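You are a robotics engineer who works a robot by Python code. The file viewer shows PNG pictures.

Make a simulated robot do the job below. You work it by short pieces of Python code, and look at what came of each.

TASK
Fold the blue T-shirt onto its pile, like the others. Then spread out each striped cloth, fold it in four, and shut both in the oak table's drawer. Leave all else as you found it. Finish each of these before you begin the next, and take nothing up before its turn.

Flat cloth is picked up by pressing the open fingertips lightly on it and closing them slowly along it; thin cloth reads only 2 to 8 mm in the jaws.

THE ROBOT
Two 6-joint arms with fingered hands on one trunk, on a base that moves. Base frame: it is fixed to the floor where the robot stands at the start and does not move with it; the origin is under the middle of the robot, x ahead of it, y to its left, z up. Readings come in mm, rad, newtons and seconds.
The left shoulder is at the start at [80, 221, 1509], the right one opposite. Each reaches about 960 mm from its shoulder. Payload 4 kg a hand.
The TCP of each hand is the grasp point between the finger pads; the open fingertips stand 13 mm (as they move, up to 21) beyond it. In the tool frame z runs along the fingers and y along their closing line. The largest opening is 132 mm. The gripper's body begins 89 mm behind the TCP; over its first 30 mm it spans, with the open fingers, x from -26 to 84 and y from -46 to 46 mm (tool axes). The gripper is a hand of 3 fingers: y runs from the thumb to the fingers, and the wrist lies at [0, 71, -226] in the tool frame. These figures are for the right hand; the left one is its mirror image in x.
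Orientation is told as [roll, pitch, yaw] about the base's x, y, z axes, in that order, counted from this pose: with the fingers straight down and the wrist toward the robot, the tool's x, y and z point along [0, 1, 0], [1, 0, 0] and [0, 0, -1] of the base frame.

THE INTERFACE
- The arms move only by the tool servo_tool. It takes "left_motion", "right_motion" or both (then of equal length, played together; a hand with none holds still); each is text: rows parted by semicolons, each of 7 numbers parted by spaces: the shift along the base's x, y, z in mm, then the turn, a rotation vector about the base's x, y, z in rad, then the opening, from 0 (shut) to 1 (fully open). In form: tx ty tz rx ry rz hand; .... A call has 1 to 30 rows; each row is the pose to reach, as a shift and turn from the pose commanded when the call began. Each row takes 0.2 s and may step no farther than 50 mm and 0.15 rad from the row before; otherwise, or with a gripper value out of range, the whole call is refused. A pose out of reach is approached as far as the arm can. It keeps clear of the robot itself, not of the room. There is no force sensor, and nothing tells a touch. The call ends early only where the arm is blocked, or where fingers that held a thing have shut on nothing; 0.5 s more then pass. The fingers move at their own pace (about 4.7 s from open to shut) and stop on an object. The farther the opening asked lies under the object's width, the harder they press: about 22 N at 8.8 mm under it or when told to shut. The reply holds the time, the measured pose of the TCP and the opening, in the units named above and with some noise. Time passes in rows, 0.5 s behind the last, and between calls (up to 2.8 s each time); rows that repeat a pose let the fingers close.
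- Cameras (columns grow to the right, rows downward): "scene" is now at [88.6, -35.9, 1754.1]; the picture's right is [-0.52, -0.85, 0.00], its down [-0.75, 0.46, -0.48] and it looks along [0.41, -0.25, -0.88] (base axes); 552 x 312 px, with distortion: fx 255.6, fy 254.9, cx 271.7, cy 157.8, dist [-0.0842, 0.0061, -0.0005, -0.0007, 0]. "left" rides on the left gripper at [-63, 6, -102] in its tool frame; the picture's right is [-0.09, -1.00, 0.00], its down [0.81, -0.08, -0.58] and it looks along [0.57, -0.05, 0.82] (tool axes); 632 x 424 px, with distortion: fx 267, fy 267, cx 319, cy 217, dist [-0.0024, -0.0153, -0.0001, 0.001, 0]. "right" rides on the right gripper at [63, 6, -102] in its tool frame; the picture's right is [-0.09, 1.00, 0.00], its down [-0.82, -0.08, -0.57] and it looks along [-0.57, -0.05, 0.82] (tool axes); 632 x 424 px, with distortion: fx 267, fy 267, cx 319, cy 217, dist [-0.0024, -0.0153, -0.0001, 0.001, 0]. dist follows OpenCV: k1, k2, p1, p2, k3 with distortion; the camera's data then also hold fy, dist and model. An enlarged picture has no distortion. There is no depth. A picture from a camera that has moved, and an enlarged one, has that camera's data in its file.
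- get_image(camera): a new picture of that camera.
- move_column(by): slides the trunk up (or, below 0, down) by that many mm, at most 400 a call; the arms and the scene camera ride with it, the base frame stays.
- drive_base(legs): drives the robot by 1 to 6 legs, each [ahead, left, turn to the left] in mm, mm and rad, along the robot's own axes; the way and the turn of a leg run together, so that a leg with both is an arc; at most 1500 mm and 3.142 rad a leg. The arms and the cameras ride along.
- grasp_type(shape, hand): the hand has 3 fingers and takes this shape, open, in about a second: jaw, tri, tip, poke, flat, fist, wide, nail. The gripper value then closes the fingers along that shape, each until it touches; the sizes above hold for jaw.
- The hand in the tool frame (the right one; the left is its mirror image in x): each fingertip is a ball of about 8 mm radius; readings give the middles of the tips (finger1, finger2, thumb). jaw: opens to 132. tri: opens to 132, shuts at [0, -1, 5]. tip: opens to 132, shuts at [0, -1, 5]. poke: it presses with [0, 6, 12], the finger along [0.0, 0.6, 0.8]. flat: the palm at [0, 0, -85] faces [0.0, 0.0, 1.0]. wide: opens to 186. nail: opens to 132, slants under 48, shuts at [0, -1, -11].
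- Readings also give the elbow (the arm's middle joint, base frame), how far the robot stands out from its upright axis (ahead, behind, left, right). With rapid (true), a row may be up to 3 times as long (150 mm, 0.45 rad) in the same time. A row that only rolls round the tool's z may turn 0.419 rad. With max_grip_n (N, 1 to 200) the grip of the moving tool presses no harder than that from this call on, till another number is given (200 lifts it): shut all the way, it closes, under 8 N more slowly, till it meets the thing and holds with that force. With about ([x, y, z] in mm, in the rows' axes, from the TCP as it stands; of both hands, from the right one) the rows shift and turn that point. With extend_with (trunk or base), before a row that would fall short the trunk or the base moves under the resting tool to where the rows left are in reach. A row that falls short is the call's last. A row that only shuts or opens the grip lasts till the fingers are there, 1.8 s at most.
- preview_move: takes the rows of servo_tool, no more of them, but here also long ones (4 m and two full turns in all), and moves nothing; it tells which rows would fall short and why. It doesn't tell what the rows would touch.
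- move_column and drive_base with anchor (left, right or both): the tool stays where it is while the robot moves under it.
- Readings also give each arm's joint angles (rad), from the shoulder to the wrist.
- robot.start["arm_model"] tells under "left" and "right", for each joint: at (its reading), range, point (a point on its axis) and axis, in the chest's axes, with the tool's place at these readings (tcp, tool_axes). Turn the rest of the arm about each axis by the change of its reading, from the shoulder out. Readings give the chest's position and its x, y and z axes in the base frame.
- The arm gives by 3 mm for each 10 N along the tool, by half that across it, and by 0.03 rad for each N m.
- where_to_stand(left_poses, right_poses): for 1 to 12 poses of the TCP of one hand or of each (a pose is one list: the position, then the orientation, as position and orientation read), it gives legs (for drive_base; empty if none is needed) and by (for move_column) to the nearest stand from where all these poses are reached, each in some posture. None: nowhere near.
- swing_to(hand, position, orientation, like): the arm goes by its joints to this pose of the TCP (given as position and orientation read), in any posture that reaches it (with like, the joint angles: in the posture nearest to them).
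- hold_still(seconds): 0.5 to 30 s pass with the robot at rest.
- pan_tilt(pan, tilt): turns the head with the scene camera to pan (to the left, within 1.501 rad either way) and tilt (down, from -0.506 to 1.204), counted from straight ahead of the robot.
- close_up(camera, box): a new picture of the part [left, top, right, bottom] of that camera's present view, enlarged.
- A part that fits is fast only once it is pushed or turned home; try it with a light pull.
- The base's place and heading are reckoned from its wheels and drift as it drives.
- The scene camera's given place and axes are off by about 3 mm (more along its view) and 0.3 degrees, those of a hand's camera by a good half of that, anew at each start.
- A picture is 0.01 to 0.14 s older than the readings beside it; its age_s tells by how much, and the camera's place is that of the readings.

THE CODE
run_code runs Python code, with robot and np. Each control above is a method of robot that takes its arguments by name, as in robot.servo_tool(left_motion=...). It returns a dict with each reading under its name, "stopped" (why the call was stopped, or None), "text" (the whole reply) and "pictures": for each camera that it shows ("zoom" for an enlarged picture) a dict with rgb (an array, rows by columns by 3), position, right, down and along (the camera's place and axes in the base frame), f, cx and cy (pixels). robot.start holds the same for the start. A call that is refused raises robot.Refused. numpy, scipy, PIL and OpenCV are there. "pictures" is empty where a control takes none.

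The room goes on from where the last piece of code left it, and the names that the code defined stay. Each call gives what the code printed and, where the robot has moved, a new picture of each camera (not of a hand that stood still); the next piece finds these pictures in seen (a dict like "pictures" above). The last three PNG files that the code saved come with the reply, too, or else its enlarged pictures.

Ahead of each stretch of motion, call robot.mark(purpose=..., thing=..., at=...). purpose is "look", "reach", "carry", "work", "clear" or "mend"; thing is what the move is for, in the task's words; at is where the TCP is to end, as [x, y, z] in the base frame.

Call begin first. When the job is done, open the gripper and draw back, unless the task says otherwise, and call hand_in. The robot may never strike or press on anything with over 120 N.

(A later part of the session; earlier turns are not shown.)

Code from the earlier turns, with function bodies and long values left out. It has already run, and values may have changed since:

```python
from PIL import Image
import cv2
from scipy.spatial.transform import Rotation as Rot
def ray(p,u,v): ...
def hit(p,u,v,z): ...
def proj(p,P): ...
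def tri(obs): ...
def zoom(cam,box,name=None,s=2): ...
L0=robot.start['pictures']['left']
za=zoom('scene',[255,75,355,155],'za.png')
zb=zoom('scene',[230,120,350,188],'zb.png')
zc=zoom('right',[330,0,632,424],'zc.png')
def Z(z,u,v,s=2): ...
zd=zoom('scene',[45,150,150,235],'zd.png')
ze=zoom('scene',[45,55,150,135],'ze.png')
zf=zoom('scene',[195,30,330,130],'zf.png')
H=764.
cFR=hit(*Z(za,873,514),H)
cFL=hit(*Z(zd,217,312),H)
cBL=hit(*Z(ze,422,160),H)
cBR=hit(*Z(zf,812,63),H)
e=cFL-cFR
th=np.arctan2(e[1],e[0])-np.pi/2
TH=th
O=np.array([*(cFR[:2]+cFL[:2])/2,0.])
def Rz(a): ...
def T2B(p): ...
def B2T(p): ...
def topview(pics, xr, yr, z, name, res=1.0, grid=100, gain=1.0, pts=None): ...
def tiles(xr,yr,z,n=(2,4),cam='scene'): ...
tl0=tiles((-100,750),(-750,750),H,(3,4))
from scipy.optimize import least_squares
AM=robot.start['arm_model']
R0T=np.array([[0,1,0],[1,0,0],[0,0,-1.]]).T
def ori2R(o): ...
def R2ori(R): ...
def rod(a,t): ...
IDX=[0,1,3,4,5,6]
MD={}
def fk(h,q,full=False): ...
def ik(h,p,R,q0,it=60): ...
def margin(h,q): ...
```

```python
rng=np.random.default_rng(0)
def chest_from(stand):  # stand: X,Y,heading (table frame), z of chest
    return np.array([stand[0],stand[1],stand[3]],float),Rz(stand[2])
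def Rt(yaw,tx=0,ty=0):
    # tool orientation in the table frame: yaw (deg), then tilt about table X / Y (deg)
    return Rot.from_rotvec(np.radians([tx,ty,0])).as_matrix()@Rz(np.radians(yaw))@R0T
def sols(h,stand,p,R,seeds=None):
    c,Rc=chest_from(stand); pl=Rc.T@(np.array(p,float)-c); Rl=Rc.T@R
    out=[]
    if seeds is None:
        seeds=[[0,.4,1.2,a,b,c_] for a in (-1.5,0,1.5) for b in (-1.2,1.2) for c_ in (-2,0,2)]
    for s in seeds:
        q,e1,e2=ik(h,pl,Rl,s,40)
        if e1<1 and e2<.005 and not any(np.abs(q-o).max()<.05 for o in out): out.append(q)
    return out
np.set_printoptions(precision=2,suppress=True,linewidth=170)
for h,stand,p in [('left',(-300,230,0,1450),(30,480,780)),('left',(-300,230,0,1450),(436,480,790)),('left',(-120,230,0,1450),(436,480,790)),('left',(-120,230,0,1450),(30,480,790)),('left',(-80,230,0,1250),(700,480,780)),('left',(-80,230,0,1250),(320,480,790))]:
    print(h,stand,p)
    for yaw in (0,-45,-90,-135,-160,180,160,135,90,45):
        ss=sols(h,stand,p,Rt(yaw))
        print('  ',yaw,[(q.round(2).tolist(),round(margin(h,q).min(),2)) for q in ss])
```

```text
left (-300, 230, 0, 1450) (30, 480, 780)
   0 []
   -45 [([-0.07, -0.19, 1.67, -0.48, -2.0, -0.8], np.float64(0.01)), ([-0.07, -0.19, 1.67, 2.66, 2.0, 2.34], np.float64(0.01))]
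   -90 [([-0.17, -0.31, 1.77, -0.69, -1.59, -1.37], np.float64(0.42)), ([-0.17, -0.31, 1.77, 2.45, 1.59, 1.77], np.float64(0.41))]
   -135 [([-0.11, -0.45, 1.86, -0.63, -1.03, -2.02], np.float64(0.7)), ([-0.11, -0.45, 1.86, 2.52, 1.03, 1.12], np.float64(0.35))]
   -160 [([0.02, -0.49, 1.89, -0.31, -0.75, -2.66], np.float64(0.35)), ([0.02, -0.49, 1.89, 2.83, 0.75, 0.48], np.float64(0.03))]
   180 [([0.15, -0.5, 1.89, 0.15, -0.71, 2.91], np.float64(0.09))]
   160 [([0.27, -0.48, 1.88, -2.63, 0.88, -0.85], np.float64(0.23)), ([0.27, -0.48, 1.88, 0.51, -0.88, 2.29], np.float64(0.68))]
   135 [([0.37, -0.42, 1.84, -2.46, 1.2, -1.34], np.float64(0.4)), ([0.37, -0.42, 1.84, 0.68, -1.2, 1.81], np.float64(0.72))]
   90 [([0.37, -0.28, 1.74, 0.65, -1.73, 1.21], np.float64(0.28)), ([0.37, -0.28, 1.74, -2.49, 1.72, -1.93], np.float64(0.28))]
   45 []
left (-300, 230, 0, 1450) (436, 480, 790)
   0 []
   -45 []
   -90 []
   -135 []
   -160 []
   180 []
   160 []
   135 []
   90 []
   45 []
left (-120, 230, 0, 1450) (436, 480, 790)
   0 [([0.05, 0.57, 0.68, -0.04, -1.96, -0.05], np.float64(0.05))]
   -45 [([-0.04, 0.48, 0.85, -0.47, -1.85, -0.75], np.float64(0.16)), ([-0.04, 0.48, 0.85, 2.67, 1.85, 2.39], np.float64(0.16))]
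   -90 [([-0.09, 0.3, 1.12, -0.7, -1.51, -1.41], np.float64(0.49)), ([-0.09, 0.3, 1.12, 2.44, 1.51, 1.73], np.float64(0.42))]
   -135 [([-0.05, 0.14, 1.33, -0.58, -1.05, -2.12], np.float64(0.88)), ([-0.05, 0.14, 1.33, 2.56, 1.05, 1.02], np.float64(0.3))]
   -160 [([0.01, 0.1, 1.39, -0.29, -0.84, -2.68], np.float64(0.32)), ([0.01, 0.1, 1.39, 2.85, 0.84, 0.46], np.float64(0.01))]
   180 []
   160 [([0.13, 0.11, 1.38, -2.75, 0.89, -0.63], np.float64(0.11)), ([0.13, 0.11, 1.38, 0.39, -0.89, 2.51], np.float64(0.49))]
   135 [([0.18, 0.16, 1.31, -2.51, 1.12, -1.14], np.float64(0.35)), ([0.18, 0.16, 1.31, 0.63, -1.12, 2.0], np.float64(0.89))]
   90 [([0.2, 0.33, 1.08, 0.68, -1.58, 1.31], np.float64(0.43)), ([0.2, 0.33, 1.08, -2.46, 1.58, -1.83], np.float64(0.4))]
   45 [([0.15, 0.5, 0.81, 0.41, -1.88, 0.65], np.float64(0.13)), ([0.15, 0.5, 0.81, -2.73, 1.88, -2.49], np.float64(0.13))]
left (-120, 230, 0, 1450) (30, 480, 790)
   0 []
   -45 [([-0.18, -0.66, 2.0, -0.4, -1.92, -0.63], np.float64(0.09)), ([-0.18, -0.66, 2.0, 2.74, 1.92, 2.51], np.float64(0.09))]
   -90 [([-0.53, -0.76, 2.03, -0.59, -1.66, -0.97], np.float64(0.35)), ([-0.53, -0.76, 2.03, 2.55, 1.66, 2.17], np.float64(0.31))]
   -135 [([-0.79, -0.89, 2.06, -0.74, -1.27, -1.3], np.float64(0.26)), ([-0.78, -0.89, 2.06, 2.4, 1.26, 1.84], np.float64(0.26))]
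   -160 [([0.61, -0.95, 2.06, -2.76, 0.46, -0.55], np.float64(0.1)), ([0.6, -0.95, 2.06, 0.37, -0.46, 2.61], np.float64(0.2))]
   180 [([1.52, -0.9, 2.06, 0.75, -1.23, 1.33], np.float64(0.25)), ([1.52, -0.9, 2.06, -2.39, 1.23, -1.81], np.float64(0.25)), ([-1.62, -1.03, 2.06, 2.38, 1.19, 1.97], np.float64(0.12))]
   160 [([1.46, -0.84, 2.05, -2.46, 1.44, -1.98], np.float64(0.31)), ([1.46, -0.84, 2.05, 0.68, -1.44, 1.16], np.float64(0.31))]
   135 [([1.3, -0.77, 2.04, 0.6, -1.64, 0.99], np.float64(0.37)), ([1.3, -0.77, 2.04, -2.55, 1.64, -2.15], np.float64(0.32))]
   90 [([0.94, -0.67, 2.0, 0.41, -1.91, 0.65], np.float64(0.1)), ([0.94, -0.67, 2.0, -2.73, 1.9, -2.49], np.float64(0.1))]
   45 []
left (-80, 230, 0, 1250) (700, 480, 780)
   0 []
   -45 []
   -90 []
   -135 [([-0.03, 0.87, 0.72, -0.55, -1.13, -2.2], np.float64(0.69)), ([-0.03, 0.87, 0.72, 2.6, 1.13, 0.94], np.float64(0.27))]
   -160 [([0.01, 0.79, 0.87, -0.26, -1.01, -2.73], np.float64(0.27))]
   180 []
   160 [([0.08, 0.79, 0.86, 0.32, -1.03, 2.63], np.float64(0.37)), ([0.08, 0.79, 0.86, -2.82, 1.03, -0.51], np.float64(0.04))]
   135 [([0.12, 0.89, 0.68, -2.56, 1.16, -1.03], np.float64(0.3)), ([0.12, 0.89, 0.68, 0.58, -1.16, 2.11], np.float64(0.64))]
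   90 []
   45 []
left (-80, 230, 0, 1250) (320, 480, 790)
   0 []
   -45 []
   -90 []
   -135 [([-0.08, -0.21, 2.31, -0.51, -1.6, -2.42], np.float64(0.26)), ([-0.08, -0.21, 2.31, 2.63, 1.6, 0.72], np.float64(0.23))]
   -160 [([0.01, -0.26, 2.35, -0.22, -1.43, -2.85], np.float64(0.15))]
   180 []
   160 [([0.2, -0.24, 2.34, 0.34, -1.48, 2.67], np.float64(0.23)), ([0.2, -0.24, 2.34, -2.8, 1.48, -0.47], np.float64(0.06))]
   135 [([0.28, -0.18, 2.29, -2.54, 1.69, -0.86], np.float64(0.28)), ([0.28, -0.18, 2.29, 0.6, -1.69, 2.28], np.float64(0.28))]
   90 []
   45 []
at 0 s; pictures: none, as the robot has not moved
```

```python
from scipy.spatial.transform import Slerp
ST=dict(robot.start); LOG=[]
CMD={}
def meas(h,r=None):
    r=r or ST; return np.array(r[h+'_position'],float),ori2R(r[h+'_orientation'])
def sync(hs=('left','right')):
    for h in hs:
        p,R=meas(h); CMD[h]=[p,R,CMD[h][2] if h in CMD else 1.0]
sync()
def upd(r):
    for k,v in r.items():
        if k not in('pictures',): ST[k]=v
    if r.get('stopped'): print('STOPPED:',r['stopped'])
    return r
def cur(h):  # commanded pose in the table frame
    p,R,g=CMD[h]; return B2T(p),Rz(-TH)@R,g
def stand():
    c=B2T(ST['chest position']); a=ST['chest axes'][0]
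    return (c[0],c[1],np.arctan2(a[1],a[0])-TH,c[2])
def qnow(h): return np.array(ST[h+'_joint angles'])[IDX]
def show():
    for h in('left','right'):
        p,R=meas(h); Rr=Rz(-TH)@R
        print(h,'meas',B2T(p).round(1),'cmd',cur(h)[0].round(1),'z',Rr[:,2].round(2),'yaw',round(np.degrees(np.arctan2(Rr[1,1],Rr[0,1]))),'w',ST[h+'_grip_width'],'q',qnow(h),'tips',ST[h+'_fingertips'])
    print('stand',np.array(stand()),'t',ST['time'])
def seg(a,b,n=None,v=40,w=.13,ease=False):
    # rows from pose a to pose b (pos,R,g)
    ang=np.linalg.norm(Rot.from_matrix(b[1]@a[1].T).as_rotvec()); d=np.linalg.norm(np.array(b[0])-a[0])
    if n is None: n=max(1,int(np.ceil(max(d/v,ang/w))))
    rv=Rot.from_matrix(b[1]@a[1].T).as_rotvec(); out=[]
    for i in range(1,n+1):
        t=i/n
        if ease: t=.5*t+.5*(1-np.cos(np.pi*t))/2
        out.append((np.array(a[0])+(np.array(b[0],float)-a[0])*t,Rot.from_rotvec(rv*t).as_matrix()@a[1],b[2]))
    return out
def track(h,st,path,q0,verbose=False):
    c,Rc=chest_from(st); q=np.array(q0,float); worst=9; err=0; zel=1e9; dq=0; Q=[]
    for i,(p,R,g) in enumerate(path):
        qn,e1,e2=ik(h,Rc.T@(np.array(p)-c),Rc.T@R,q)
        if i: dq=max(dq,np.abs(qn-q).max())
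        q=qn; m=margin(h,q); worst=min(worst,m.min()); err=max(err,e1+300*e2); Q.append(q)
        el=Rc@fk(h,q,True)[2][2]+c; zel=min(zel,el[2])
        if verbose: print(i,np.round(p),q,round(e1),round(e2,3),el.round())
    Q=np.array(Q); mm=np.minimum(Q-MD[h]['rg'][:,0],MD[h]['rg'][:,1]-Q).min(0)
    return dict(margin=mm.round(2),err=round(err,1),elbow_z=round(zel),dq=round(dq,2),q=q)
def rows_text(h,path):
    p0,R0_,_=CMD[h]; s=[]
    for p,R,g in path:
        d=T2B(p)-p0; rv=Rot.from_matrix(Rz(TH)@R@R0_.T).as_rotvec()
        s.append('%.2f %.2f %.2f %.4f %.4f %.4f %.3f'%(*d,*rv,g))
    return '; '.join(s)
def go(left=None,right=None,chunk=30,**kw):
    P={h:list(p) for h,p in(('left',left),('right',right)) if p is not None}
    n=max(len(p) for p in P.values())
    for h in P: P[h]+= [P[h][-1]]*(n-len(P[h]))
    k=int(np.ceil(n/chunk)); m=int(np.ceil(n/k))
    for i in range(0,n,m):
        r=upd(robot.servo_tool(**{h+'_motion':rows_text(h,P[h][i:i+m]) for h in P},**kw))
        for h in P:
            p,R,g=P[h][i:i+m][-1]; CMD[h]=[T2B(p),Rz(TH)@R,g]
        if r.get('stopped'):
            print(r['text']); sync(tuple(P)); return r
        bad=[h for h in P if np.linalg.norm(meas(h)[0]-CMD[h][0])>15]
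        if bad: print('SHORT',bad,r['text']); return r
    return r
def prev(left=None,right=None):
    P={h:list(p) for h,p in(('left',left),('right',right)) if p is not None}
    n=max(len(p) for p in P.values())
    for h in P: P[h]+= [P[h][-1]]*(n-len(P[h]))
    ii=np.unique(np.linspace(0,n-1,min(n,30)).round().astype(int))
    r=robot.preview_move(**{h+'_motion':rows_text(h,[P[h][i] for i in ii]) for h in P}); print(r['text'])
def mark(purpose,thing,p): robot.mark(purpose=purpose,thing=thing,at=[float(x) for x in T2B(p).round()])
def arc(p0,p1,hgt,R0_,R1,n,g=0.):
    p0=np.array(p0,float);p1=np.array(p1,float);rv=Rot.from_matrix(R1@R0_.T).as_rotvec();out=[]
    for i in range(1,n+1):
        t=i/n; ph=np.pi*t; s=(1-np.cos(ph))/2
        out.append((p0+(p1-p0)*s+np.array([0,0,hgt*np.sin(ph)]),Rot.from_rotvec(rv*t).as_matrix()@R0_,g))
    return out
QL=[.1,.1,1.4,.4,-.9,2.4];QR=[.1,.1,1.4,-.4,-.9,-2.4]
for st in [(-230,230,0,1350),(-200,230,0,1400),(-170,230,0,1400)]:
  for h,a,b,yaw,hg in [('left',(35,485,780),(430,485,790),150,160),('right',(160,-10,780),(305,-10,790),-145,70)]:
    pa=[(np.array(a),Rt(yaw),0)]+arc(a,b,hg,Rt(yaw),Rt(yaw,0,25),16)
    q0=[s for s in sols(h,st,a,Rt(yaw)) if s[4]<0][0]
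    print(st,h,track(h,st,pa,q0))
for st in [(-120,230,0,1250),(-100,230,0,1280),(-80,230,0,1300)]:
  for h,a,b,yaw,hg in [('left',(712,485,780),(315,485,790),155,160),('right',(590,-10,780),(435,-10,790),-155,70)]:
    pa=[(np.array(a),Rt(yaw),0)]+arc(a,b,hg,Rt(yaw),Rt(yaw,0,-30),16)
    print(st,h,track(h,st,pa,QL if h=='left' else QR))
```

```text
(-230, 230, 0, 1350) left {'margin': array([1.37, 0.49, 0.11, 2.25, 0.11, 0.31]), 'err': np.float64(0.0), 'elbow_z': 973, 'dq': np.float64(0.26), 'q': array([ 0.11,  0.8 ,  0.59,  0.36, -1.26,  2.5 ])}
(-230, 230, 0, 1350) right {'margin': array([1.63, 0.83, 0.45, 2.34, 0.32, 0.45]), 'err': np.float64(0.0), 'elbow_z': 974, 'dq': np.float64(0.08), 'q': array([ 0.12,  0.34,  1.37,  0.4 , -1.59,  2.53])}
(-200, 230, 0, 1400) left {'margin': array([1.25, 0.44, 0.17, 2.18, 0.22, 0.37]), 'err': np.float64(0.0), 'elbow_z': 1023, 'dq': np.float64(0.27), 'q': array([ 0.11,  0.71,  0.6 ,  0.37, -1.19,  2.46])}
(-200, 230, 0, 1400) right {'margin': array([1.6 , 0.75, 0.52, 2.29, 0.43, 0.5 ]), 'err': np.float64(0.0), 'elbow_z': 1024, 'dq': np.float64(0.08), 'q': array([ 0.13,  0.25,  1.34,  0.4 , -1.49,  2.48])}
(-170, 230, 0, 1400) left {'margin': array([1.06, 0.38, 0.13, 2.15, 0.21, 0.37]), 'err': np.float64(0.0), 'elbow_z': 1023, 'dq': np.float64(0.19), 'q': array([ 0.12,  0.56,  0.87,  0.36, -1.3 ,  2.5 ])}
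(-170, 230, 0, 1400) right {'margin': array([1.56, 0.68, 0.45, 2.27, 0.41, 0.51]), 'err': np.float64(0.0), 'elbow_z': 1024, 'dq': np.float64(0.08), 'q': array([ 0.14,  0.17,  1.46,  0.4 , -1.52,  2.48])}
(-120, 230, 0, 1250) left {'margin': array([1.5 , 0.69, 0.  , 1.14, 0.  , 0.  ]), 'err': np.float64(1159.0), 'elbow_z': 873, 'dq': np.float64(4.75), 'q': array([ 0.36, -0.37,  2.37,  0.72, -1.04, -3.  ])}
(-120, 230, 0, 1250) right {'margin': array([1.69, 1.06, 0.45, 2.31, 0.68, 0.  ]), 'err': np.float64(355.4), 'elbow_z': 874, 'dq': np.float64(0.09), 'q': array([ 0.18, -0.09,  2.1 ,  0.56, -0.94, -3.  ])}
(-100, 230, 0, 1280) left {'margin': array([1.44, 0.73, 0.  , 2.02, 0.21, 0.  ]), 'err': np.float64(722.2), 'elbow_z': 903, 'dq': np.float64(5.2), 'q': array([ 0.42, -0.42,  2.33,  0.81, -1.01, -3.  ])}
(-100, 230, 0, 1280) right {'margin': array([1.67, 1.  , 0.45, 2.25, 0.73, 0.  ]), 'err': np.float64(384.6), 'elbow_z': 904, 'dq': np.float64(0.09), 'q': array([ 0.2 , -0.15,  2.08,  0.61, -0.89, -3.  ])}
(-80, 230, 0, 1300) left {'margin': array([1.47, 0.55, 0.13, 1.9 , 0.56, 0.36]), 'err': np.float64(0.0), 'elbow_z': 924, 'dq': np.float64(0.33), 'q': array([ 0.4 , -0.61,  2.24,  0.96, -0.81,  1.83])}
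(-80, 230, 0, 1300) right {'margin': array([1.64, 0.95, 0.44, 2.2 , 0.76, 0.  ]), 'err': np.float64(409.5), 'elbow_z': 924, 'dq': np.float64(0.09), 'q': array([ 0.23, -0.21,  2.08,  0.66, -0.86, -3.  ])}
at 0 s; pictures: none, as the robot has not moved
```

```python
QR=QL
def carry_pose(pose,st_from,st_to):
    c0,R0_=chest_from(st_from);c1,R1=chest_from(st_to)
    return (c1+R1@R0_.T@(np.array(pose[0],float)-c0),R1@R0_.T@pose[1],pose[2])
def yawpath(a,b,dyaw,n,lift=1.0):
    # turn about z by dyaw (deg) while moving
    out=[];Rend=Rz(np.radians(dyaw))@a[1];rv=Rot.from_matrix(b[1]@Rend.T).as_rotvec()
    for i in range(1,n+1):
        t=i/n;p=a[0]+(np.array(b[0])-a[0])*t; p[2]=a[0][2]+(b[0][2]-a[0][2])*t**lift
        out.append((p,Rot.from_rotvec(rv*t).as_matrix()@Rz(np.radians(dyaw*t))@a[1],b[2]))
    return out
st1=(-200,230,0,1400); s0=stand()
tl=carry_pose(((45,485,900),Rt(150),.45),st1,s0); tr=carry_pose(((160,-10,900),Rt(-145),.45),st1,s0)
pl=yawpath(cur('left'),tl,150,20,2.2); pr=yawpath(cur('right'),tr,-145,20,2.2)
print(track('left',s0,pl,qnow('left'),True));print(track('right',s0,pr,qnow('right'),True))
prev(pl,pr)
```

```text
0 [-316. -128.  836.] [-0.68  0.1   1.34  0.52 -1.93  0.88] 0 0.0 [-569.   14. 1140.]
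1 [-326. -114.  836.] [-0.64  0.05  1.41  0.56 -1.89  0.97] 0 0.0 [-589.   23. 1137.]
2 [-335. -101.  838.] [-0.6  -0.01  1.48  0.6  -1.85  1.05] 0 0.0 [-609.   30. 1134.]
3 [-345.  -88.  840.] [-0.56 -0.07  1.55  0.62 -1.81  1.13] 0 0.0 [-629.   36. 1133.]
4 [-354.  -74.  844.] [-0.51 -0.12  1.61  0.65 -1.77  1.21] 0 0.0 [-649.   40. 1132.]
5 [-364.  -61.  848.] [-0.46 -0.18  1.68  0.67 -1.73  1.28] 0 0.0 [-670.   42. 1133.]
6 [-373.  -47.  853.] [-0.41 -0.23  1.74  0.68 -1.68  1.35] 0 0.0 [-690.   42. 1135.]
7 [-383.  -34.  858.] [-0.36 -0.28  1.8   0.69 -1.64  1.42] 0 0.0 [-709.   40. 1138.]
8 [-392.  -21.  865.] [-0.3  -0.33  1.86  0.7  -1.6   1.48] 0 0.0 [-728.   35. 1142.]
9 [-401.   -7.  873.] [-0.24 -0.38  1.92  0.7  -1.56  1.54] 0 0.0 [-746.   28. 1147.]
10 [-411.    6.  882.] [-0.18 -0.43  1.98  0.7  -1.53  1.6 ] 0 0.0 [-762.   18. 1152.]
11 [-420.   20.  892.] [-0.11 -0.48  2.04  0.7  -1.49  1.65] 0 0.0 [-776.    7. 1158.]
12 [-430.   33.  903.] [-0.04 -0.52  2.09  0.69 -1.47  1.71] 0 0.0 [-788.   -8. 1165.]
13 [-439.   47.  915.] [ 0.04 -0.56  2.15  0.68 -1.44  1.76] 0 0.0 [-797.  -24. 1171.]
14 [-449.   60.  928.] [ 0.12 -0.6   2.21  0.67 -1.43  1.81] 0 0.0 [-803.  -42. 1178.]
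15 [-458.   73.  942.] [ 0.2  -0.63  2.26  0.66 -1.42  1.86] 0 0.0 [-805.  -62. 1184.]
16 [-468.   87.  957.] [ 0.29 -0.66  2.32  0.65 -1.41  1.91] 0 0.0 [-802.  -81. 1190.]
17 [-477.  100.  973.] [ 0.39 -0.69  2.38  0.64 -1.42  1.96] 0 0.0 [-796. -101. 1195.]
18 [-487.  114.  991.] [ 0.48 -0.7   2.44  0.63 -1.43  2.01] 0 0.0 [-786. -118. 1198.]
19 [-496.  127. 1009.] [ 0.57 -0.71  2.49  0.61 -1.44  2.07] 0 0.0 [-773. -133. 1200.]
{'margin': array([1.19, 0.44, 0.07, 2.16, 0.08, 0.93]), 'err': np.float64(0.0), 'elbow_z': 1132, 'dq': np.float64(0.09), 'q': array([ 0.57, -0.71,  2.49,  0.61, -1.44,  2.07])}
0 [-147. -447.  818.] [ 0.48  0.13  1.25 -0.25 -2.01 -0.39] 8 0.035 [-404. -388. 1143.]
1 [-150. -440.  819.] [ 0.49  0.13  1.27 -0.17 -2.01 -0.26] 16 0.066 [-407. -388. 1143.]
2 [-154. -432.  821.] [ 0.49  0.12  1.29 -0.08 -2.01 -0.12] 21 0.09 [-411. -387. 1142.]
3 [-158. -424.  823.] [ 0.49  0.1   1.31  0.01 -2.01  0.02] 25 0.107 [-416. -387. 1141.]
4 [-162. -416.  827.] [ 0.5   0.08  1.35  0.1  -2.01  0.16] 27 0.116 [-423. -386. 1139.]
5 [-166. -408.  831.] [ 0.5   0.06  1.39  0.19 -2.01  0.3 ] 27 0.115 [-431. -385. 1138.]
6 [-169. -401.  837.] [ 0.51  0.03  1.43  0.28 -2.01  0.45] 25 0.106 [-441. -384. 1136.]
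7 [-173. -393.  843.] [ 0.51  0.01  1.48  0.37 -2.01  0.59] 20 0.087 [-451. -383. 1135.]
8 [-177. -385.  851.] [ 0.51 -0.02  1.54  0.44 -2.01  0.73] 14 0.059 [-462. -381. 1134.]
9 [-181. -377.  860.] [ 0.51 -0.06  1.6   0.52 -2.01  0.87] 5 0.024 [-474. -379. 1133.]
10 [-185. -369.  869.] [ 0.51 -0.09  1.66  0.58 -1.99  1.01] 0 0.0 [-487. -377. 1133.]
11 [-188. -361.  880.] [ 0.5  -0.13  1.73  0.63 -1.94  1.15] 0 0.0 [-500. -375. 1133.]
12 [-192. -354.  892.] [ 0.49 -0.16  1.79  0.67 -1.88  1.29] 0 0.0 [-513. -373. 1134.]
13 [-196. -346.  905.] [ 0.48 -0.2   1.87  0.69 -1.82  1.42] 0 0.0 [-527. -371. 1135.]
14 [-200. -338.  919.] [ 0.46 -0.23  1.94  0.71 -1.76  1.56] 0 0.0 [-540. -371. 1136.]
15 [-204. -330.  935.] [ 0.44 -0.27  2.01  0.7  -1.69  1.7 ] 0 0.0 [-553. -371. 1138.]
16 [-207. -322.  952.] [ 0.41 -0.3   2.09  0.69 -1.63  1.84] 0 0.0 [-565. -372. 1140.]
17 [-211. -315.  970.] [ 0.37 -0.33  2.16  0.65 -1.56  2.  ] 0 0.0 [-576. -375. 1142.]
18 [-215. -307.  989.] [ 0.32 -0.35  2.24  0.6  -1.51  2.16] 0 0.0 [-585. -379. 1145.]
19 [-219. -299. 1009.] [ 0.27 -0.37  2.31  0.52 -1.47  2.34] 0 0.0 [-591. -384. 1146.]
{'margin': array([1.36, 0.78, 0.26, 2.16, 0.  , 0.66]), 'err': np.float64(62.0), 'elbow_z': 1133, 'dq': np.float64(0.18), 'q': array([ 0.27, -0.37,  2.31,  0.52, -1.47,  2.34])}
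left hand would fall short: row 17, 18, 19, 20 (row 17: the arm would meet the robot's body; short by 25.0 mm and 0.14 rad; no clear posture reaches the last pose from here; it does with the base 100.0 mm ahead and 0.0 to the left; it does with the tool turned by [0.244, 0.07, 0.0] rad about the base axes; with extend_with the robot looks for a place from which the rows are in reach)
right hand would fall short: row 1, 2, 3, 4, 5, 6, 7, 8, 9, 10, 11, 12, 13, 14, 15, 16, 17, 18, 19, 20 (row 1: joint 5 at its end (1 is at the shoulder); short by 8.0 mm and 0.105 rad; another posture of the arm reaches the last pose; with extend_with the robot looks for a place from which the rows are in reach)
left fingertips at the last pose, as now bent (base frame): [[189.0, 302.0, 1005.0], [177.0, 281.0, 1005.0], [312.0, 217.0, 1006.0]]
right fingertips at the last pose, as now bent (base frame): [[308.0, -293.0, 1005.0], [294.0, -273.0, 1005.0], [423.0, -198.0, 1006.0]]
at 0 s; pictures: scene
```

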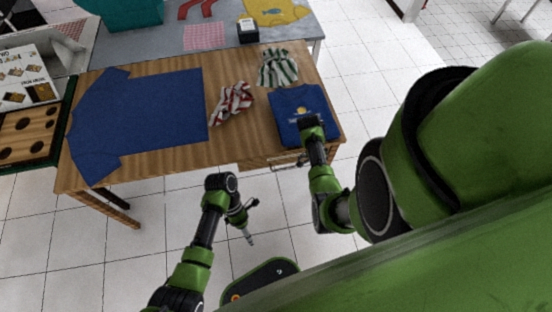

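```python
def bump(path,rv,peak=.4):
    n=len(path);out=[]
    for i,(p,R,g) in enumerate(path):
        t=(i+1)/n; s=np.sin(np.pi/2*t/peak) if t<peak else np.cos(np.pi/2*(t-peak)/(1-peak))**2
        out.append((p,Rot.from_rotvec(np.array(rv)*s).as_matrix()@R,g))
    return out
st1=(-220,260,0,1390)
tl=carry_pose(((70,485,860),Rt(150),.45),st1,s0); tr=carry_pose(((160,-10,870),Rt(-145),.45),st1,s0)
pl=yawpath(cur('left'),tl,150,21,1.5); pr=bump(yawpath(cur('right'),tr,-145,21,1.2),[0,-.25,0],.33)
print(track('left',s0,pl,qnow('left')));print(track('right',s0,pr,qnow('right')))
print(max(np.linalg.norm(Rot.from_matrix(pr[i+1][1]@pr[i][1].T).as_rotvec()) for i in range(20)))
prev(pl,pr)
for st in [st1]:
  for h,a,b,yaw,hg in [('left',(35,485,780),(430,485,790),150,160),('right',(160,-10,780),(305,-10,790),-145,70)]:
    pa=[(np.array(a),Rt(yaw),0)]+arc(a,b,hg,Rt(yaw),Rt(yaw,0,20),16)
    q0=[s for s in sols(h,st,a,Rt(yaw)) if s[4]<0][0]
    print(st,h,track(h,st,pa,q0))
```

```text
{'margin': array([1.18, 0.53, 0.2 , 2.16, 0.08, 0.67]), 'err': np.float64(0.0), 'elbow_z': 1132, 'dq': np.float64(0.09), 'q': array([ 0.25, -0.62,  2.37,  0.49, -1.25,  2.33])}
{'margin': array([1.31, 0.85, 0.37, 2.15, 0.  , 0.76]), 'err': np.float64(7.6), 'elbow_z': 1133, 'dq': np.float64(0.14), 'q': array([ 0.36, -0.3 ,  2.2 ,  0.56, -1.47,  2.24])}
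0.1316748325523214
left hand would fall short: row 21 (row 21: the arm would meet the robot's body; short by 17.0 mm and 0.122 rad; the last pose is in reach with the trunk moved by 50.0 mm; with extend_with the robot looks for a place from which the rows are in reach)
right hand would fall short: row 2, 3, 4 (row 2: joint 5 at its end (1 is at the shoulder); short by 11.0 mm and 0.14 rad; another posture of the arm reaches the last pose; with extend_with the robot looks for a place from which the rows are in reach)
left fingertips at the last pose, as now bent (base frame): [[234.0, 272.0, 975.0], [222.0, 251.0, 975.0], [357.0, 187.0, 976.0]]
right fingertips at the last pose, as now bent (base frame): [[328.0, -323.0, 985.0], [314.0, -303.0, 985.0], [443.0, -228.0, 986.0]]
(-220, 260, 0, 1390) left {'margin': array([1.55, 0.45, 0.16, 2.27, 0.27, 0.31]), 'err': np.float64(0.0), 'elbow_z': 1013, 'dq': np.float64(0.22), 'q': array([ 0.06,  0.67,  0.72,  0.38, -1.16,  2.5 ])}
(-220, 260, 0, 1390) right {'margin': array([1.51, 0.83, 0.54, 2.27, 0.43, 0.58]), 'err': np.float64(0.0), 'elbow_z': 1014, 'dq': np.float64(0.07), 'q': array([ 0.19,  0.27,  1.36,  0.42, -1.47,  2.4 ])}
at 0 s; pictures: scene
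```

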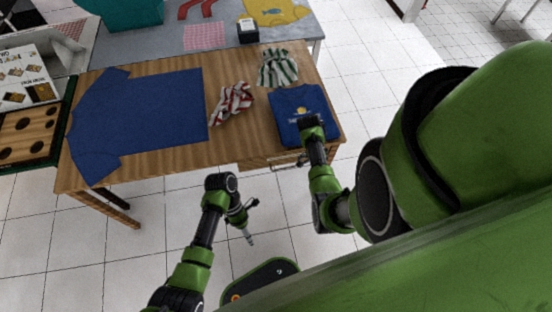

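```python
st1=(-225,285,0,1390)
tl=carry_pose(((70,485,860),Rt(150),.45),st1,s0); tr=carry_pose(((160,-10,870),Rt(-145),.45),st1,s0)
pl=yawpath(cur('left'),tl,150,22,1.5); pr=bump(yawpath(cur('right'),tr,-145,22,1.2),[0,-.3,0],.3)
print(track('left',s0,pl,qnow('left')));print(track('right',s0,pr,qnow('right')))
print(max(np.linalg.norm(Rot.from_matrix(pr[i+1][1]@pr[i][1].T).as_rotvec()) for i in range(21)),np.linalg.norm(Rot.from_matrix(pr[0][1]@cur('right')[1].T).as_rotvec()))
t=robot.preview_move(left_motion=rows_text('left',pl),right_motion=rows_text('right',pr))['text'];print(t)
def drive(st_to,via=(),**kw):
    s=stand(); legs=[]; x,y,a=s[:3]
    for q in list(via)+[st_to]:
        d=Rz(a).T@np.array([q[0]-x,q[1]-y,0]); da=q[2]-a
        if abs(da)>1e-3:  # arc: chord -> body-frame way
            k=(da/2)/np.sin(da/2); d=k*Rz(-da/2)@d
        legs.append([float(d[0]),float(d[1]),float(da)]); x,y,a=q[:3]
    print('legs',np.round(legs,3).tolist())
    r=upd(robot.drive_base(legs=legs,**kw)); sync(); return r
def column(z,**kw):
    r=upd(robot.move_column(by=float(z-stand()[3]),**kw)); sync(); return r
if 'short' not in t:
    mark('reach','blue T-shirt',(70,485,860))
    go(pl,pr); show()
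```

```text
{'margin': array([1.18, 0.53, 0.2 , 2.16, 0.08, 0.52]), 'err': np.float64(0.0), 'elbow_z': 1132, 'dq': np.float64(0.09), 'q': array([ 0.08, -0.62,  2.37,  0.41, -1.18,  2.49])}
{'margin': array([1.28, 0.89, 0.4 , 2.14, 0.  , 0.82]), 'err': np.float64(0.0), 'elbow_z': 1133, 'dq': np.float64(0.14), 'q': array([ 0.44, -0.26,  2.17,  0.59, -1.52,  2.18])}
0.13289491336200698 0.13493922583376075
every row is in reach
left fingertips at the last pose, as now bent (base frame): [[239.0, 247.0, 975.0], [227.0, 226.0, 975.0], [362.0, 162.0, 976.0]]
right fingertips at the last pose, as now bent (base frame): [[333.0, -348.0, 985.0], [319.0, -328.0, 985.0], [448.0, -253.0, 986.0]]
left meas [-430.9   93.2  979.9] cmd [-430.3   92.4  979.2] z [-0.  0. -1.] yaw 170 w 58.8 q [ 0.08 -0.62  2.37  0.41 -1.18  2.49] tips [[-12.0, 36.1, 4.5], [11.8, 36.8, 5.3], [-0.3, -38.7, 4.3]]
right meas [-177.4 -340.9  990.4] cmd [-176.5 -342.   989.2] z [ 0. -0. -1.] yaw -125 w 59.2 q [ 0.43 -0.26  2.18  0.59 -1.52  2.19] tips [[12.2, 36.8, 4.2], [-11.7, 37.3, 5.1], [-0.1, -38.5, 4.3]]
stand [-641.63 -195.71    0.35 1509.2 ] t 5.0
at 5 s; pictures: scene, right, left
```

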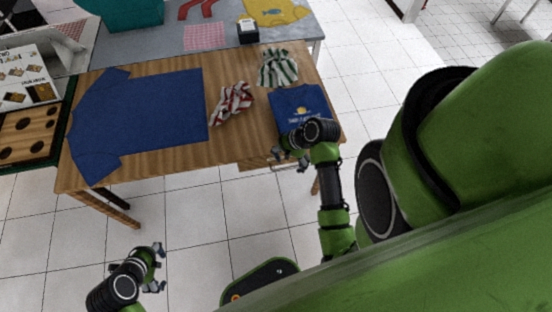

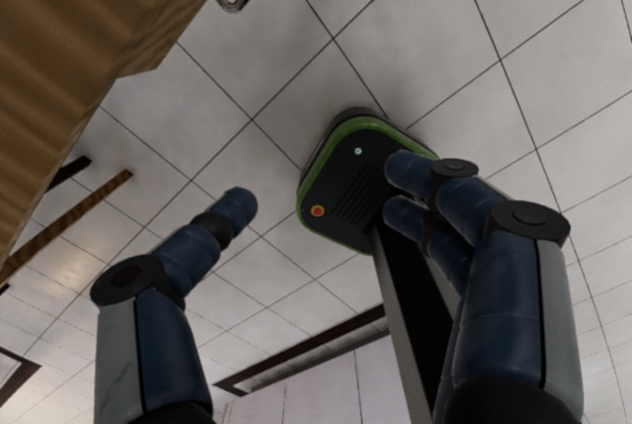

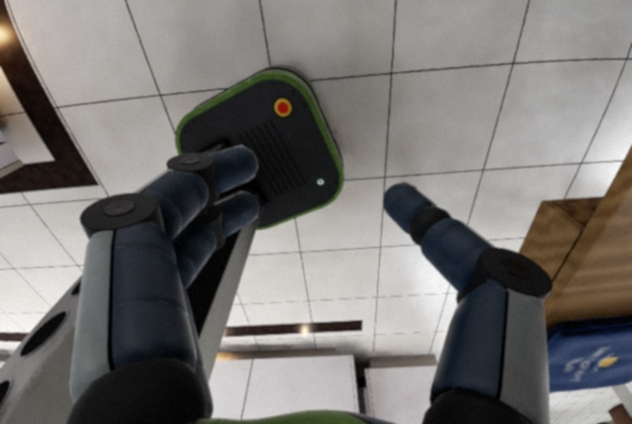

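```python
A=dict(seen)
b,_=tri([(A['right'],318,211),(A['left'],283,107)]);print(b,_,tri([(A['right'],358,151),(A['left'],320,183)]))
print([hit(A['left'],u,v,b[2]-10).round() for u,v in [(176,130),(225,88),(272,69),(305,82),(330,130),(344,175),(330,203),(262,227)]])
mark('reach','blue T-shirt',(70,485,860))
drive(st1); column(1390); upd(robot.pan_tilt(pan=0.,tilt=1.15)); show()
```

```text
[146.54 133.92 258.91] [np.float64(3.6184429172622465), np.float64(3.6184429172622643)] (array([ 146.76, -135.47,  261.94]), [np.float64(0.581204320212325), np.float64(0.5812043202122781)])
[array([-188.,  213.,  249.]), array([ 22., 248., 249.]), array([169., 233., 249.]), array([237., 166., 249.]), array([248.,  13., 249.]), array([ 231., -148.,  249.]), array([ 143., -232.,  249.]), array([-143., -223.,  249.])]
legs [[496.239, 403.16, -0.349]]
left meas [ 72.9 479.4 860.4] cmd [ 72.8 479.6 861.4] z [-0.  0. -1.] yaw 149 w 58.8 q [ 0.08 -0.62  2.37  0.41 -1.18  2.49] tips [[-12.0, 36.1, 4.5], [11.8, 36.8, 5.3], [-0.3, -38.7, 4.3]]
right meas [157.5 -16.  871.4] cmd [157.8 -16.  872.2] z [-0. -0. -1.] yaw -145 w 59.2 q [ 0.43 -0.26  2.18  0.59 -1.52  2.19] tips [[12.2, 36.8, 4.2], [-11.7, 37.3, 5.1], [-0.1, -38.5, 4.3]]
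stand [-226.26  282.78   -0.01 1390.4 ] t 11.7
at 12 s; pictures: scene, right, left
```

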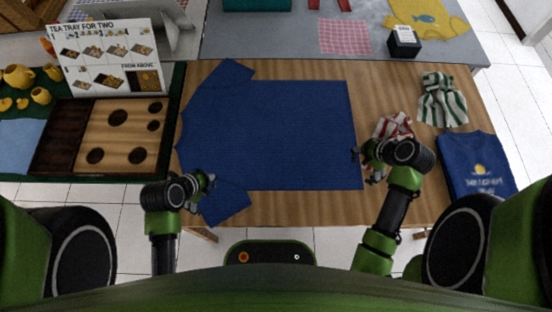

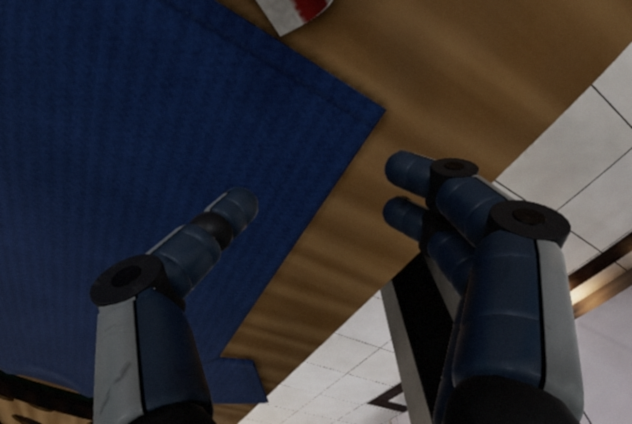

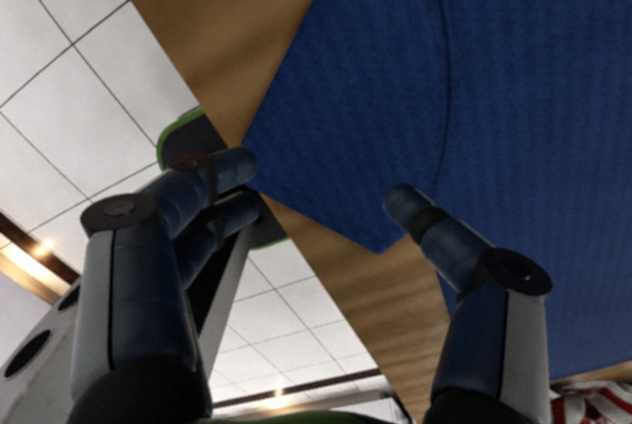

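```python
A=dict(seen)
tl1=tiles((-50,760),(-700,720),H,(3,4))
REF=topview(tl0,(-120,800),(-760,760),H,'tmp.png',res=1,grid=0)
def register(tl,apply=True,mask_fn=None):
    global O,TH
    cur_=topview(tl,(-120,800),(-760,760),H,'tmp.png',res=1,grid=0)
    def prep(im):
        f=im.astype(np.float32); wood=(f[...,0]>f[...,2]*1.35+4)&(f[...,0]>f[...,1]*1.08)&(f[...,0]<f[...,1]*1.9)
        return wood
    # edges of the table top from the wood mask
    w=prep(cv2.GaussianBlur(cur_,(0,0),1.2)); pts=[]
    rows=lambda X:int(800-X); cols=lambda Y:int(760-Y)
    far=[];lef=[];rig=[]
    for Y in range(-640,650,8):
        c=w[rows(790):rows(700),cols(Y)]; k=np.argmax(c)
        if c.any() and k>3 and c[k:k+12].all(): far.append((790-k+.5,Y))
    for X in range(20,730,8):
        c=w[rows(X),cols(710):cols(620)]; k=np.argmax(c)
        if c.any() and k>3 and c[k:k+10].all(): lef.append((X,710-k+.5))
        c=w[rows(X),cols(-620):cols(-710)][::-1]; k=np.argmax(c)
        if c.any() and k>3 and c[k:k+10].all(): rig.append((X,-710+k+.5))
    far,lef,rig=[np.array(a).reshape(-1,2) for a in(far,lef,rig)]
    def res(v):
        R=Rz(v[2])[:2,:2]; f=lambda P:(P-v[:2])@R
        return np.r_[f(far)[:,0]-744.5,f(lef)[:,1]-666,f(rig)[:,1]+665]
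    s=least_squares(res,[0,0,0],loss='cauchy',f_scale=1.5); r=res(s.x)
    print('reg',s.x.round(4).tolist(),len(far),len(lef),len(rig),'med',[np.median(a).round(1) if len(a) else None for a in np.split(r,[len(far),len(far)+len(lef)])],np.median(np.abs(r)).round(2))
    if apply: O=T2B([s.x[0],s.x[1],0]); TH=TH+s.x[2]
register(tl0,False); register(tl1)
_=topview(tl1,(-120,800),(-760,760),H,'top1.png',gain=1.3)
zs=zoom('scene',[320,165,400,210],'zs.png'); zr=zoom('right',[330,70,440,145],'zr.png')
```

```text
reg [2.2062, 2.6033, -0.0023] 131 67 86 med [np.float64(-0.0), np.float64(1.8), np.float64(-0.3)] 0.79
reg [-1.7845, 4.7029, -0.0095] 154 23 47 med [np.float64(0.0), np.float64(-6.0), np.float64(0.3)] 0.56
at 12 s; pictures: top1.png, zs.png, zr.png
```

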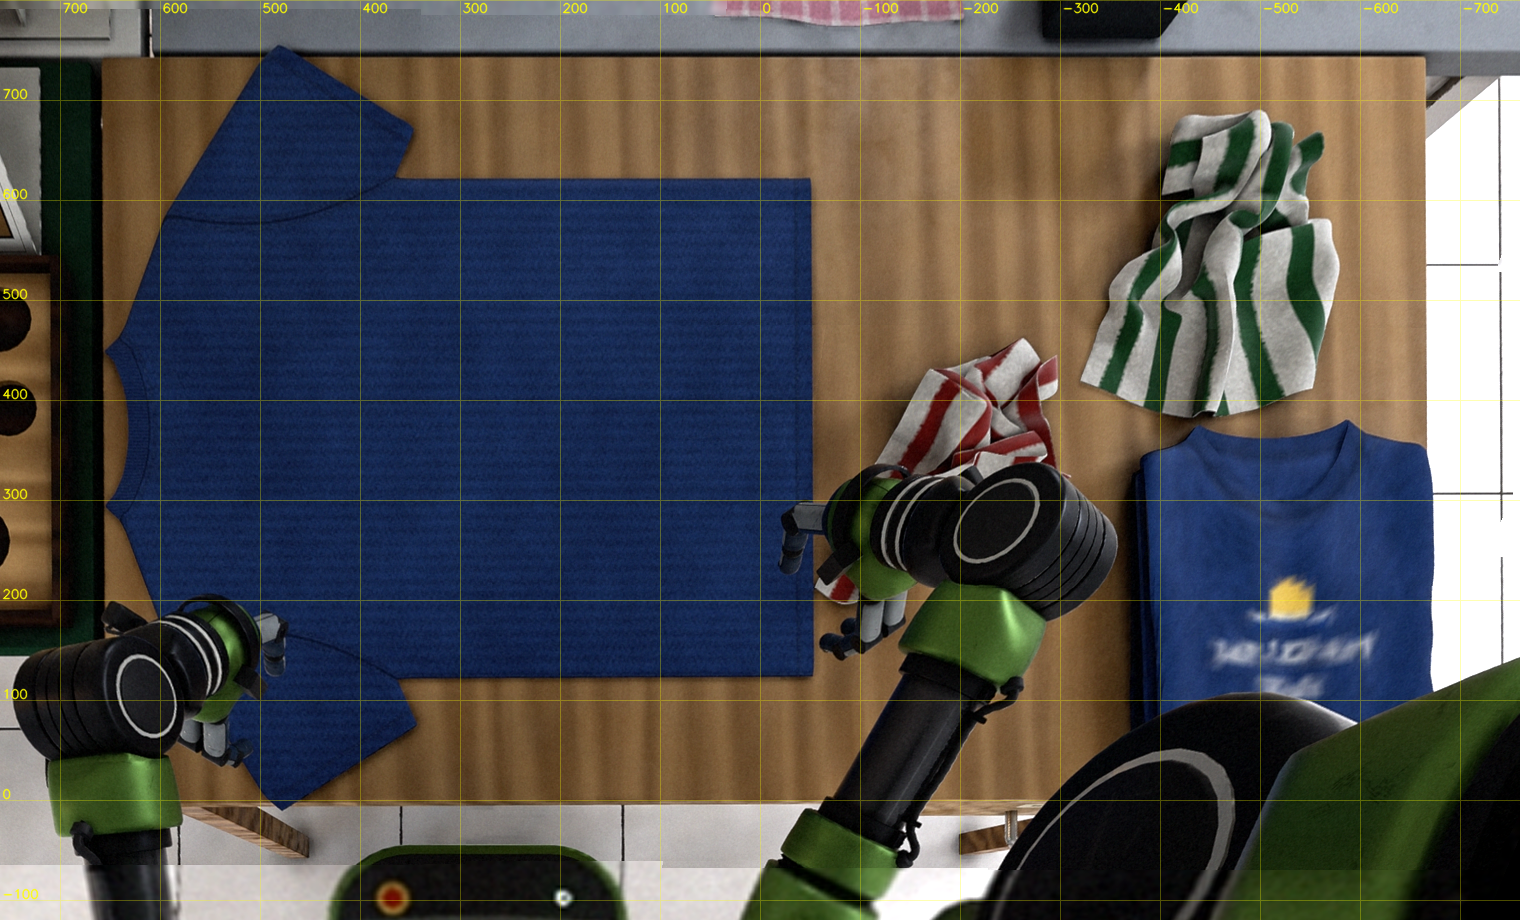

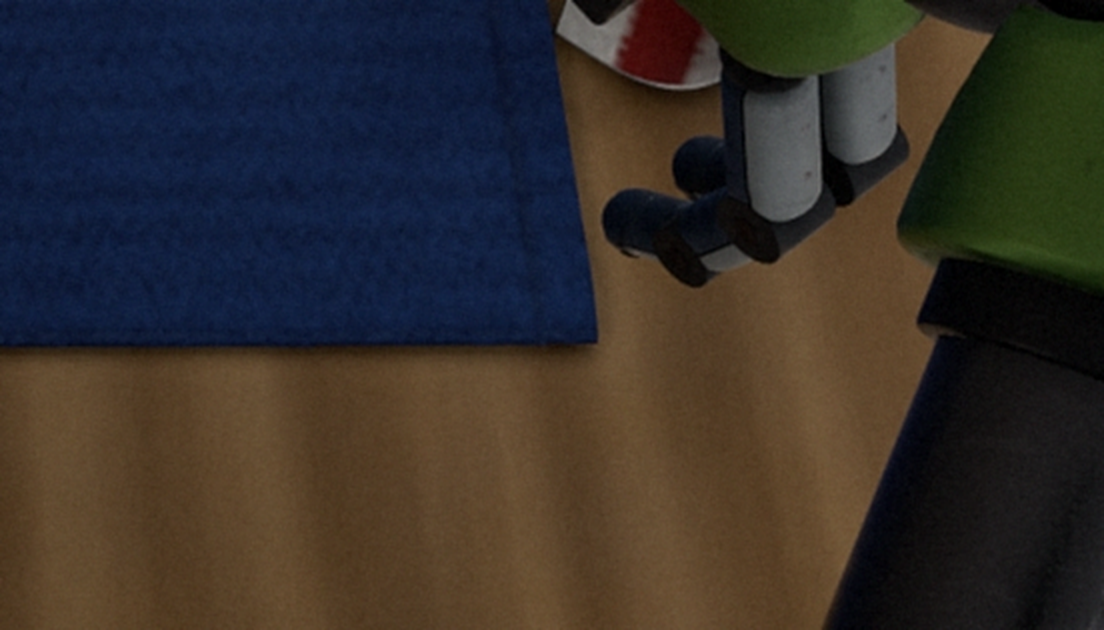

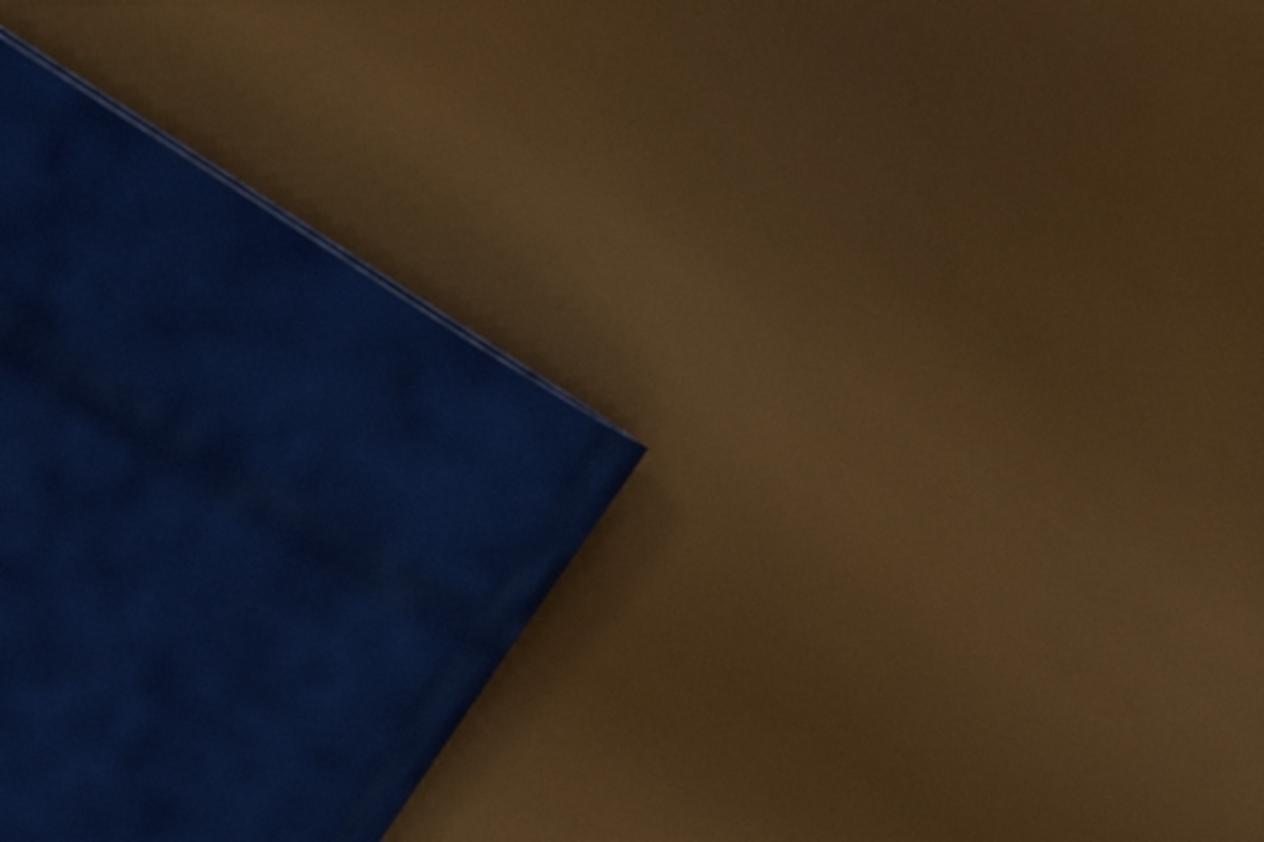

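```python
X,e=tri([Z(zs,597,343),Z(zr,648,449)]);print(B2T(X),e)
for z in (760,764,768): print(z,B2T(hit(*Z(zr,648,449),z)),B2T(hit(*Z(zs,597,343),z)),B2T(hit(A['left'],380,254,z)),B2T(hit(A['right'],266,401,z)),B2T(hit(A['scene'],251,204,z)))
a=topview([A['left']],(-60,240),(300,660),H+2,'tmp.png',res=.5,grid=50,gain=2)
b=topview([A['right']],(-60,240),(-150,210),H+2,'tmp.png',res=.5,grid=50,gain=2)
Image.fromarray(np.hstack([a,b])).save('hand.png')
show()
```

```text
[123.5  -55.1  761.83] [np.float64(2.2472045304011226), np.float64(2.2472045304010813)]
760 [121.5  -56.74 760.  ] [125.28 -53.89 760.  ] [ 74.39 334.84 760.  ] [-10.36 479.01 760.  ] [ 75.77 347.71 760.  ]
764 [122.81 -57.05 764.  ] [124.08 -52.37 764.  ] [ 74.83 338.73 764.  ] [ -6.59 468.72 764.  ] [ 74.79 347.38 764.  ]
768 [124.12 -57.37 768.  ] [122.87 -50.86 768.  ] [ 75.26 342.62 768.  ] [ -2.83 458.42 768.  ] [ 73.81 347.05 768.  ]
left meas [ 70.1 475.3 860.4] cmd [ 70.  475.6 861.4] z [-0.  0. -1.] yaw 150 w 58.8 q [ 0.08 -0.62  2.37  0.41 -1.18  2.49] tips [[-12.0, 36.1, 4.5], [11.8, 36.8, 5.3], [-0.3, -38.7, 4.3]]
right meas [159.4 -19.1 871.4] cmd [159.8 -19.2 872.2] z [-0. -0. -1.] yaw -145 w 59.2 q [ 0.43 -0.26  2.18  0.59 -1.52  2.19] tips [[12.2, 36.8, 4.2], [-11.7, 37.3, 5.1], [-0.1, -38.5, 4.3]]
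stand [-227.1   275.94    0.   1390.4 ] t 11.7
at 12 s; pictures: tmp.png, hand.png
```

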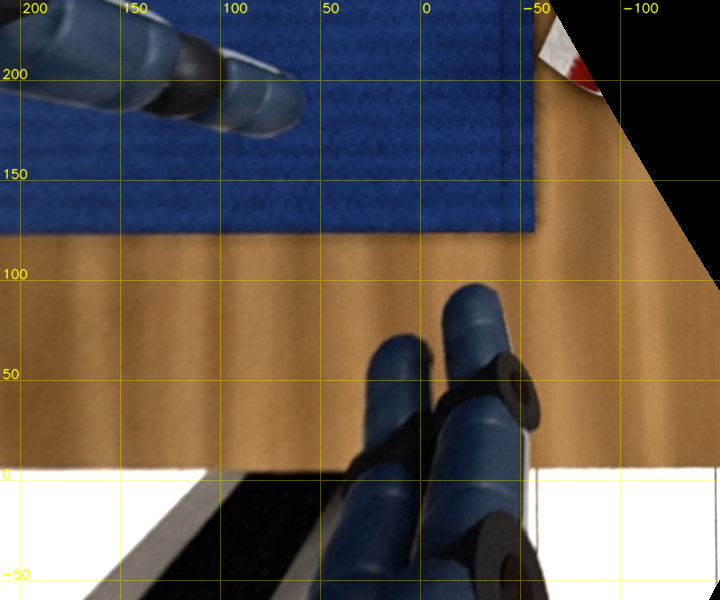

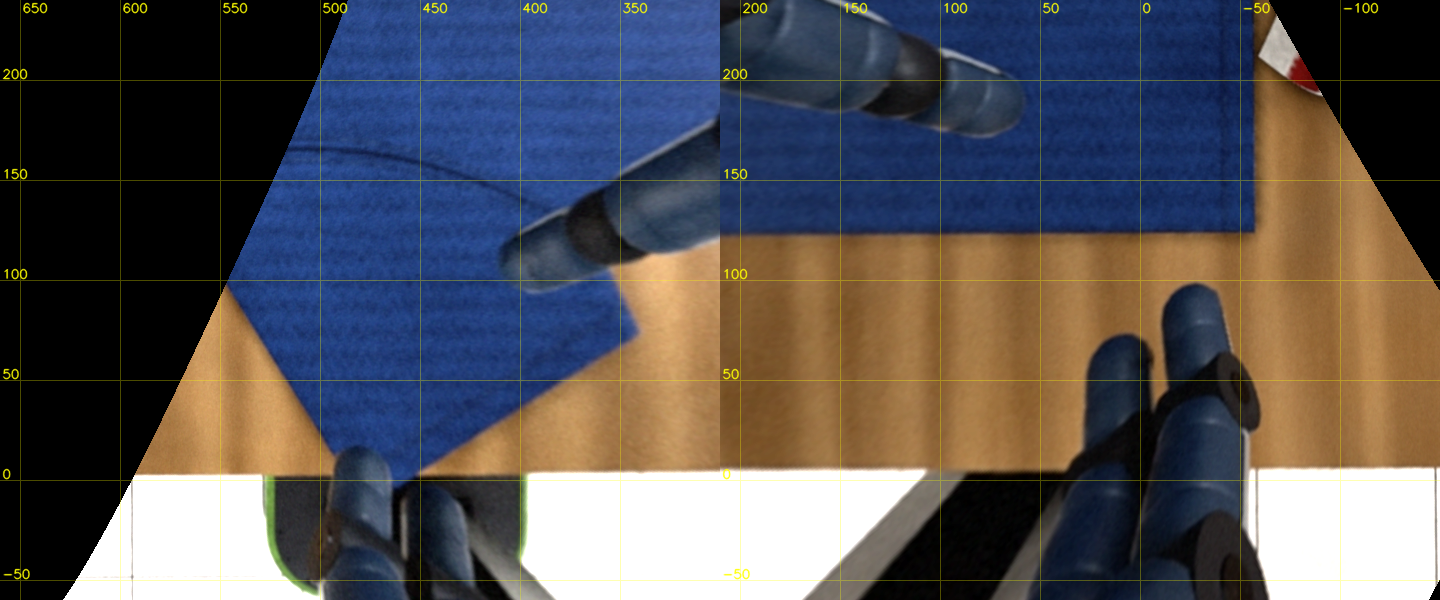

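```python
st=stand()
gl=np.array([44,463,780.]); gr=np.array([142,-21,780.])
RL=Rt(163);RR=Rt(-90)
def down_path(h,p,R,g,n,hov=25):
    a=cur(h); out=[]; rv=Rot.from_matrix(R@a[1].T).as_rotvec(); p=np.array(p,float)
    for i in range(1,n+1):
        t=i/n; s=min(1,t/0.8); s=np.sin(s*np.pi/2)*.35+.65*s
        q=a[0]+(p-a[0])*s; q[2]=a[0][2]+(p[2]-a[0][2])*t**1.3
        out.append((q,Rot.from_rotvec(rv*s).as_matrix()@a[1],g))
    return out
pl=down_path('left',gl,RL,.33,11);pr=down_path('right',gr,RR,.33,11)
fl=arc(gl+[20,-6,0],(388,457,792),140,RL,Rt(163,0,28),18); fr=arc(gr+[0,20,0],(318,-1,792),70,RR,Rt(-90,0,35),18)
print(track('left',st,pl+fl,qnow('left')));print(track('right',st,pr+fr,qnow('right')))
prev(pl+fl,pr+fr)
```

```text
{'margin': array([1.74, 0.45, 0.2 , 2.49, 0.33, 0.02]), 'err': np.float64(0.0), 'elbow_z': 1014, 'dq': np.float64(0.17), 'q': array([-0.04,  0.63,  0.8 ,  0.19, -1.24,  2.88])}
{'margin': array([1.39, 0.91, 0.16, 2.14, 0.  , 0.94]), 'err': np.float64(75.9), 'elbow_z': 1014, 'dq': np.float64(0.43), 'q': array([ 0.21,  0.88,  0.19,  0.57, -1.77,  1.49])}
right hand would fall short: row 14, 15, 16, 17, 18, 19, 20, 21, 22, 23, 24, 25, 26, 27, 28, 29 (row 14: joint 5 at its end (1 is at the shoulder); short by 5.0 mm and 0.017 rad; the last pose is in reach with the trunk moved by -50.0 mm; with extend_with the robot looks for a place from which the rows are in reach)
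left fingertips at the last pose, as now bent (base frame): [[1173.0, 293.0, 802.0], [1159.0, 274.0, 805.0], [1219.0, 240.0, 770.0]]
right fingertips at the last pose, as now bent (base frame): [[961.0, -180.0, 780.0], [943.0, -173.0, 794.0], [979.0, -105.0, 788.0]]
at 12 s; pictures: scene
```

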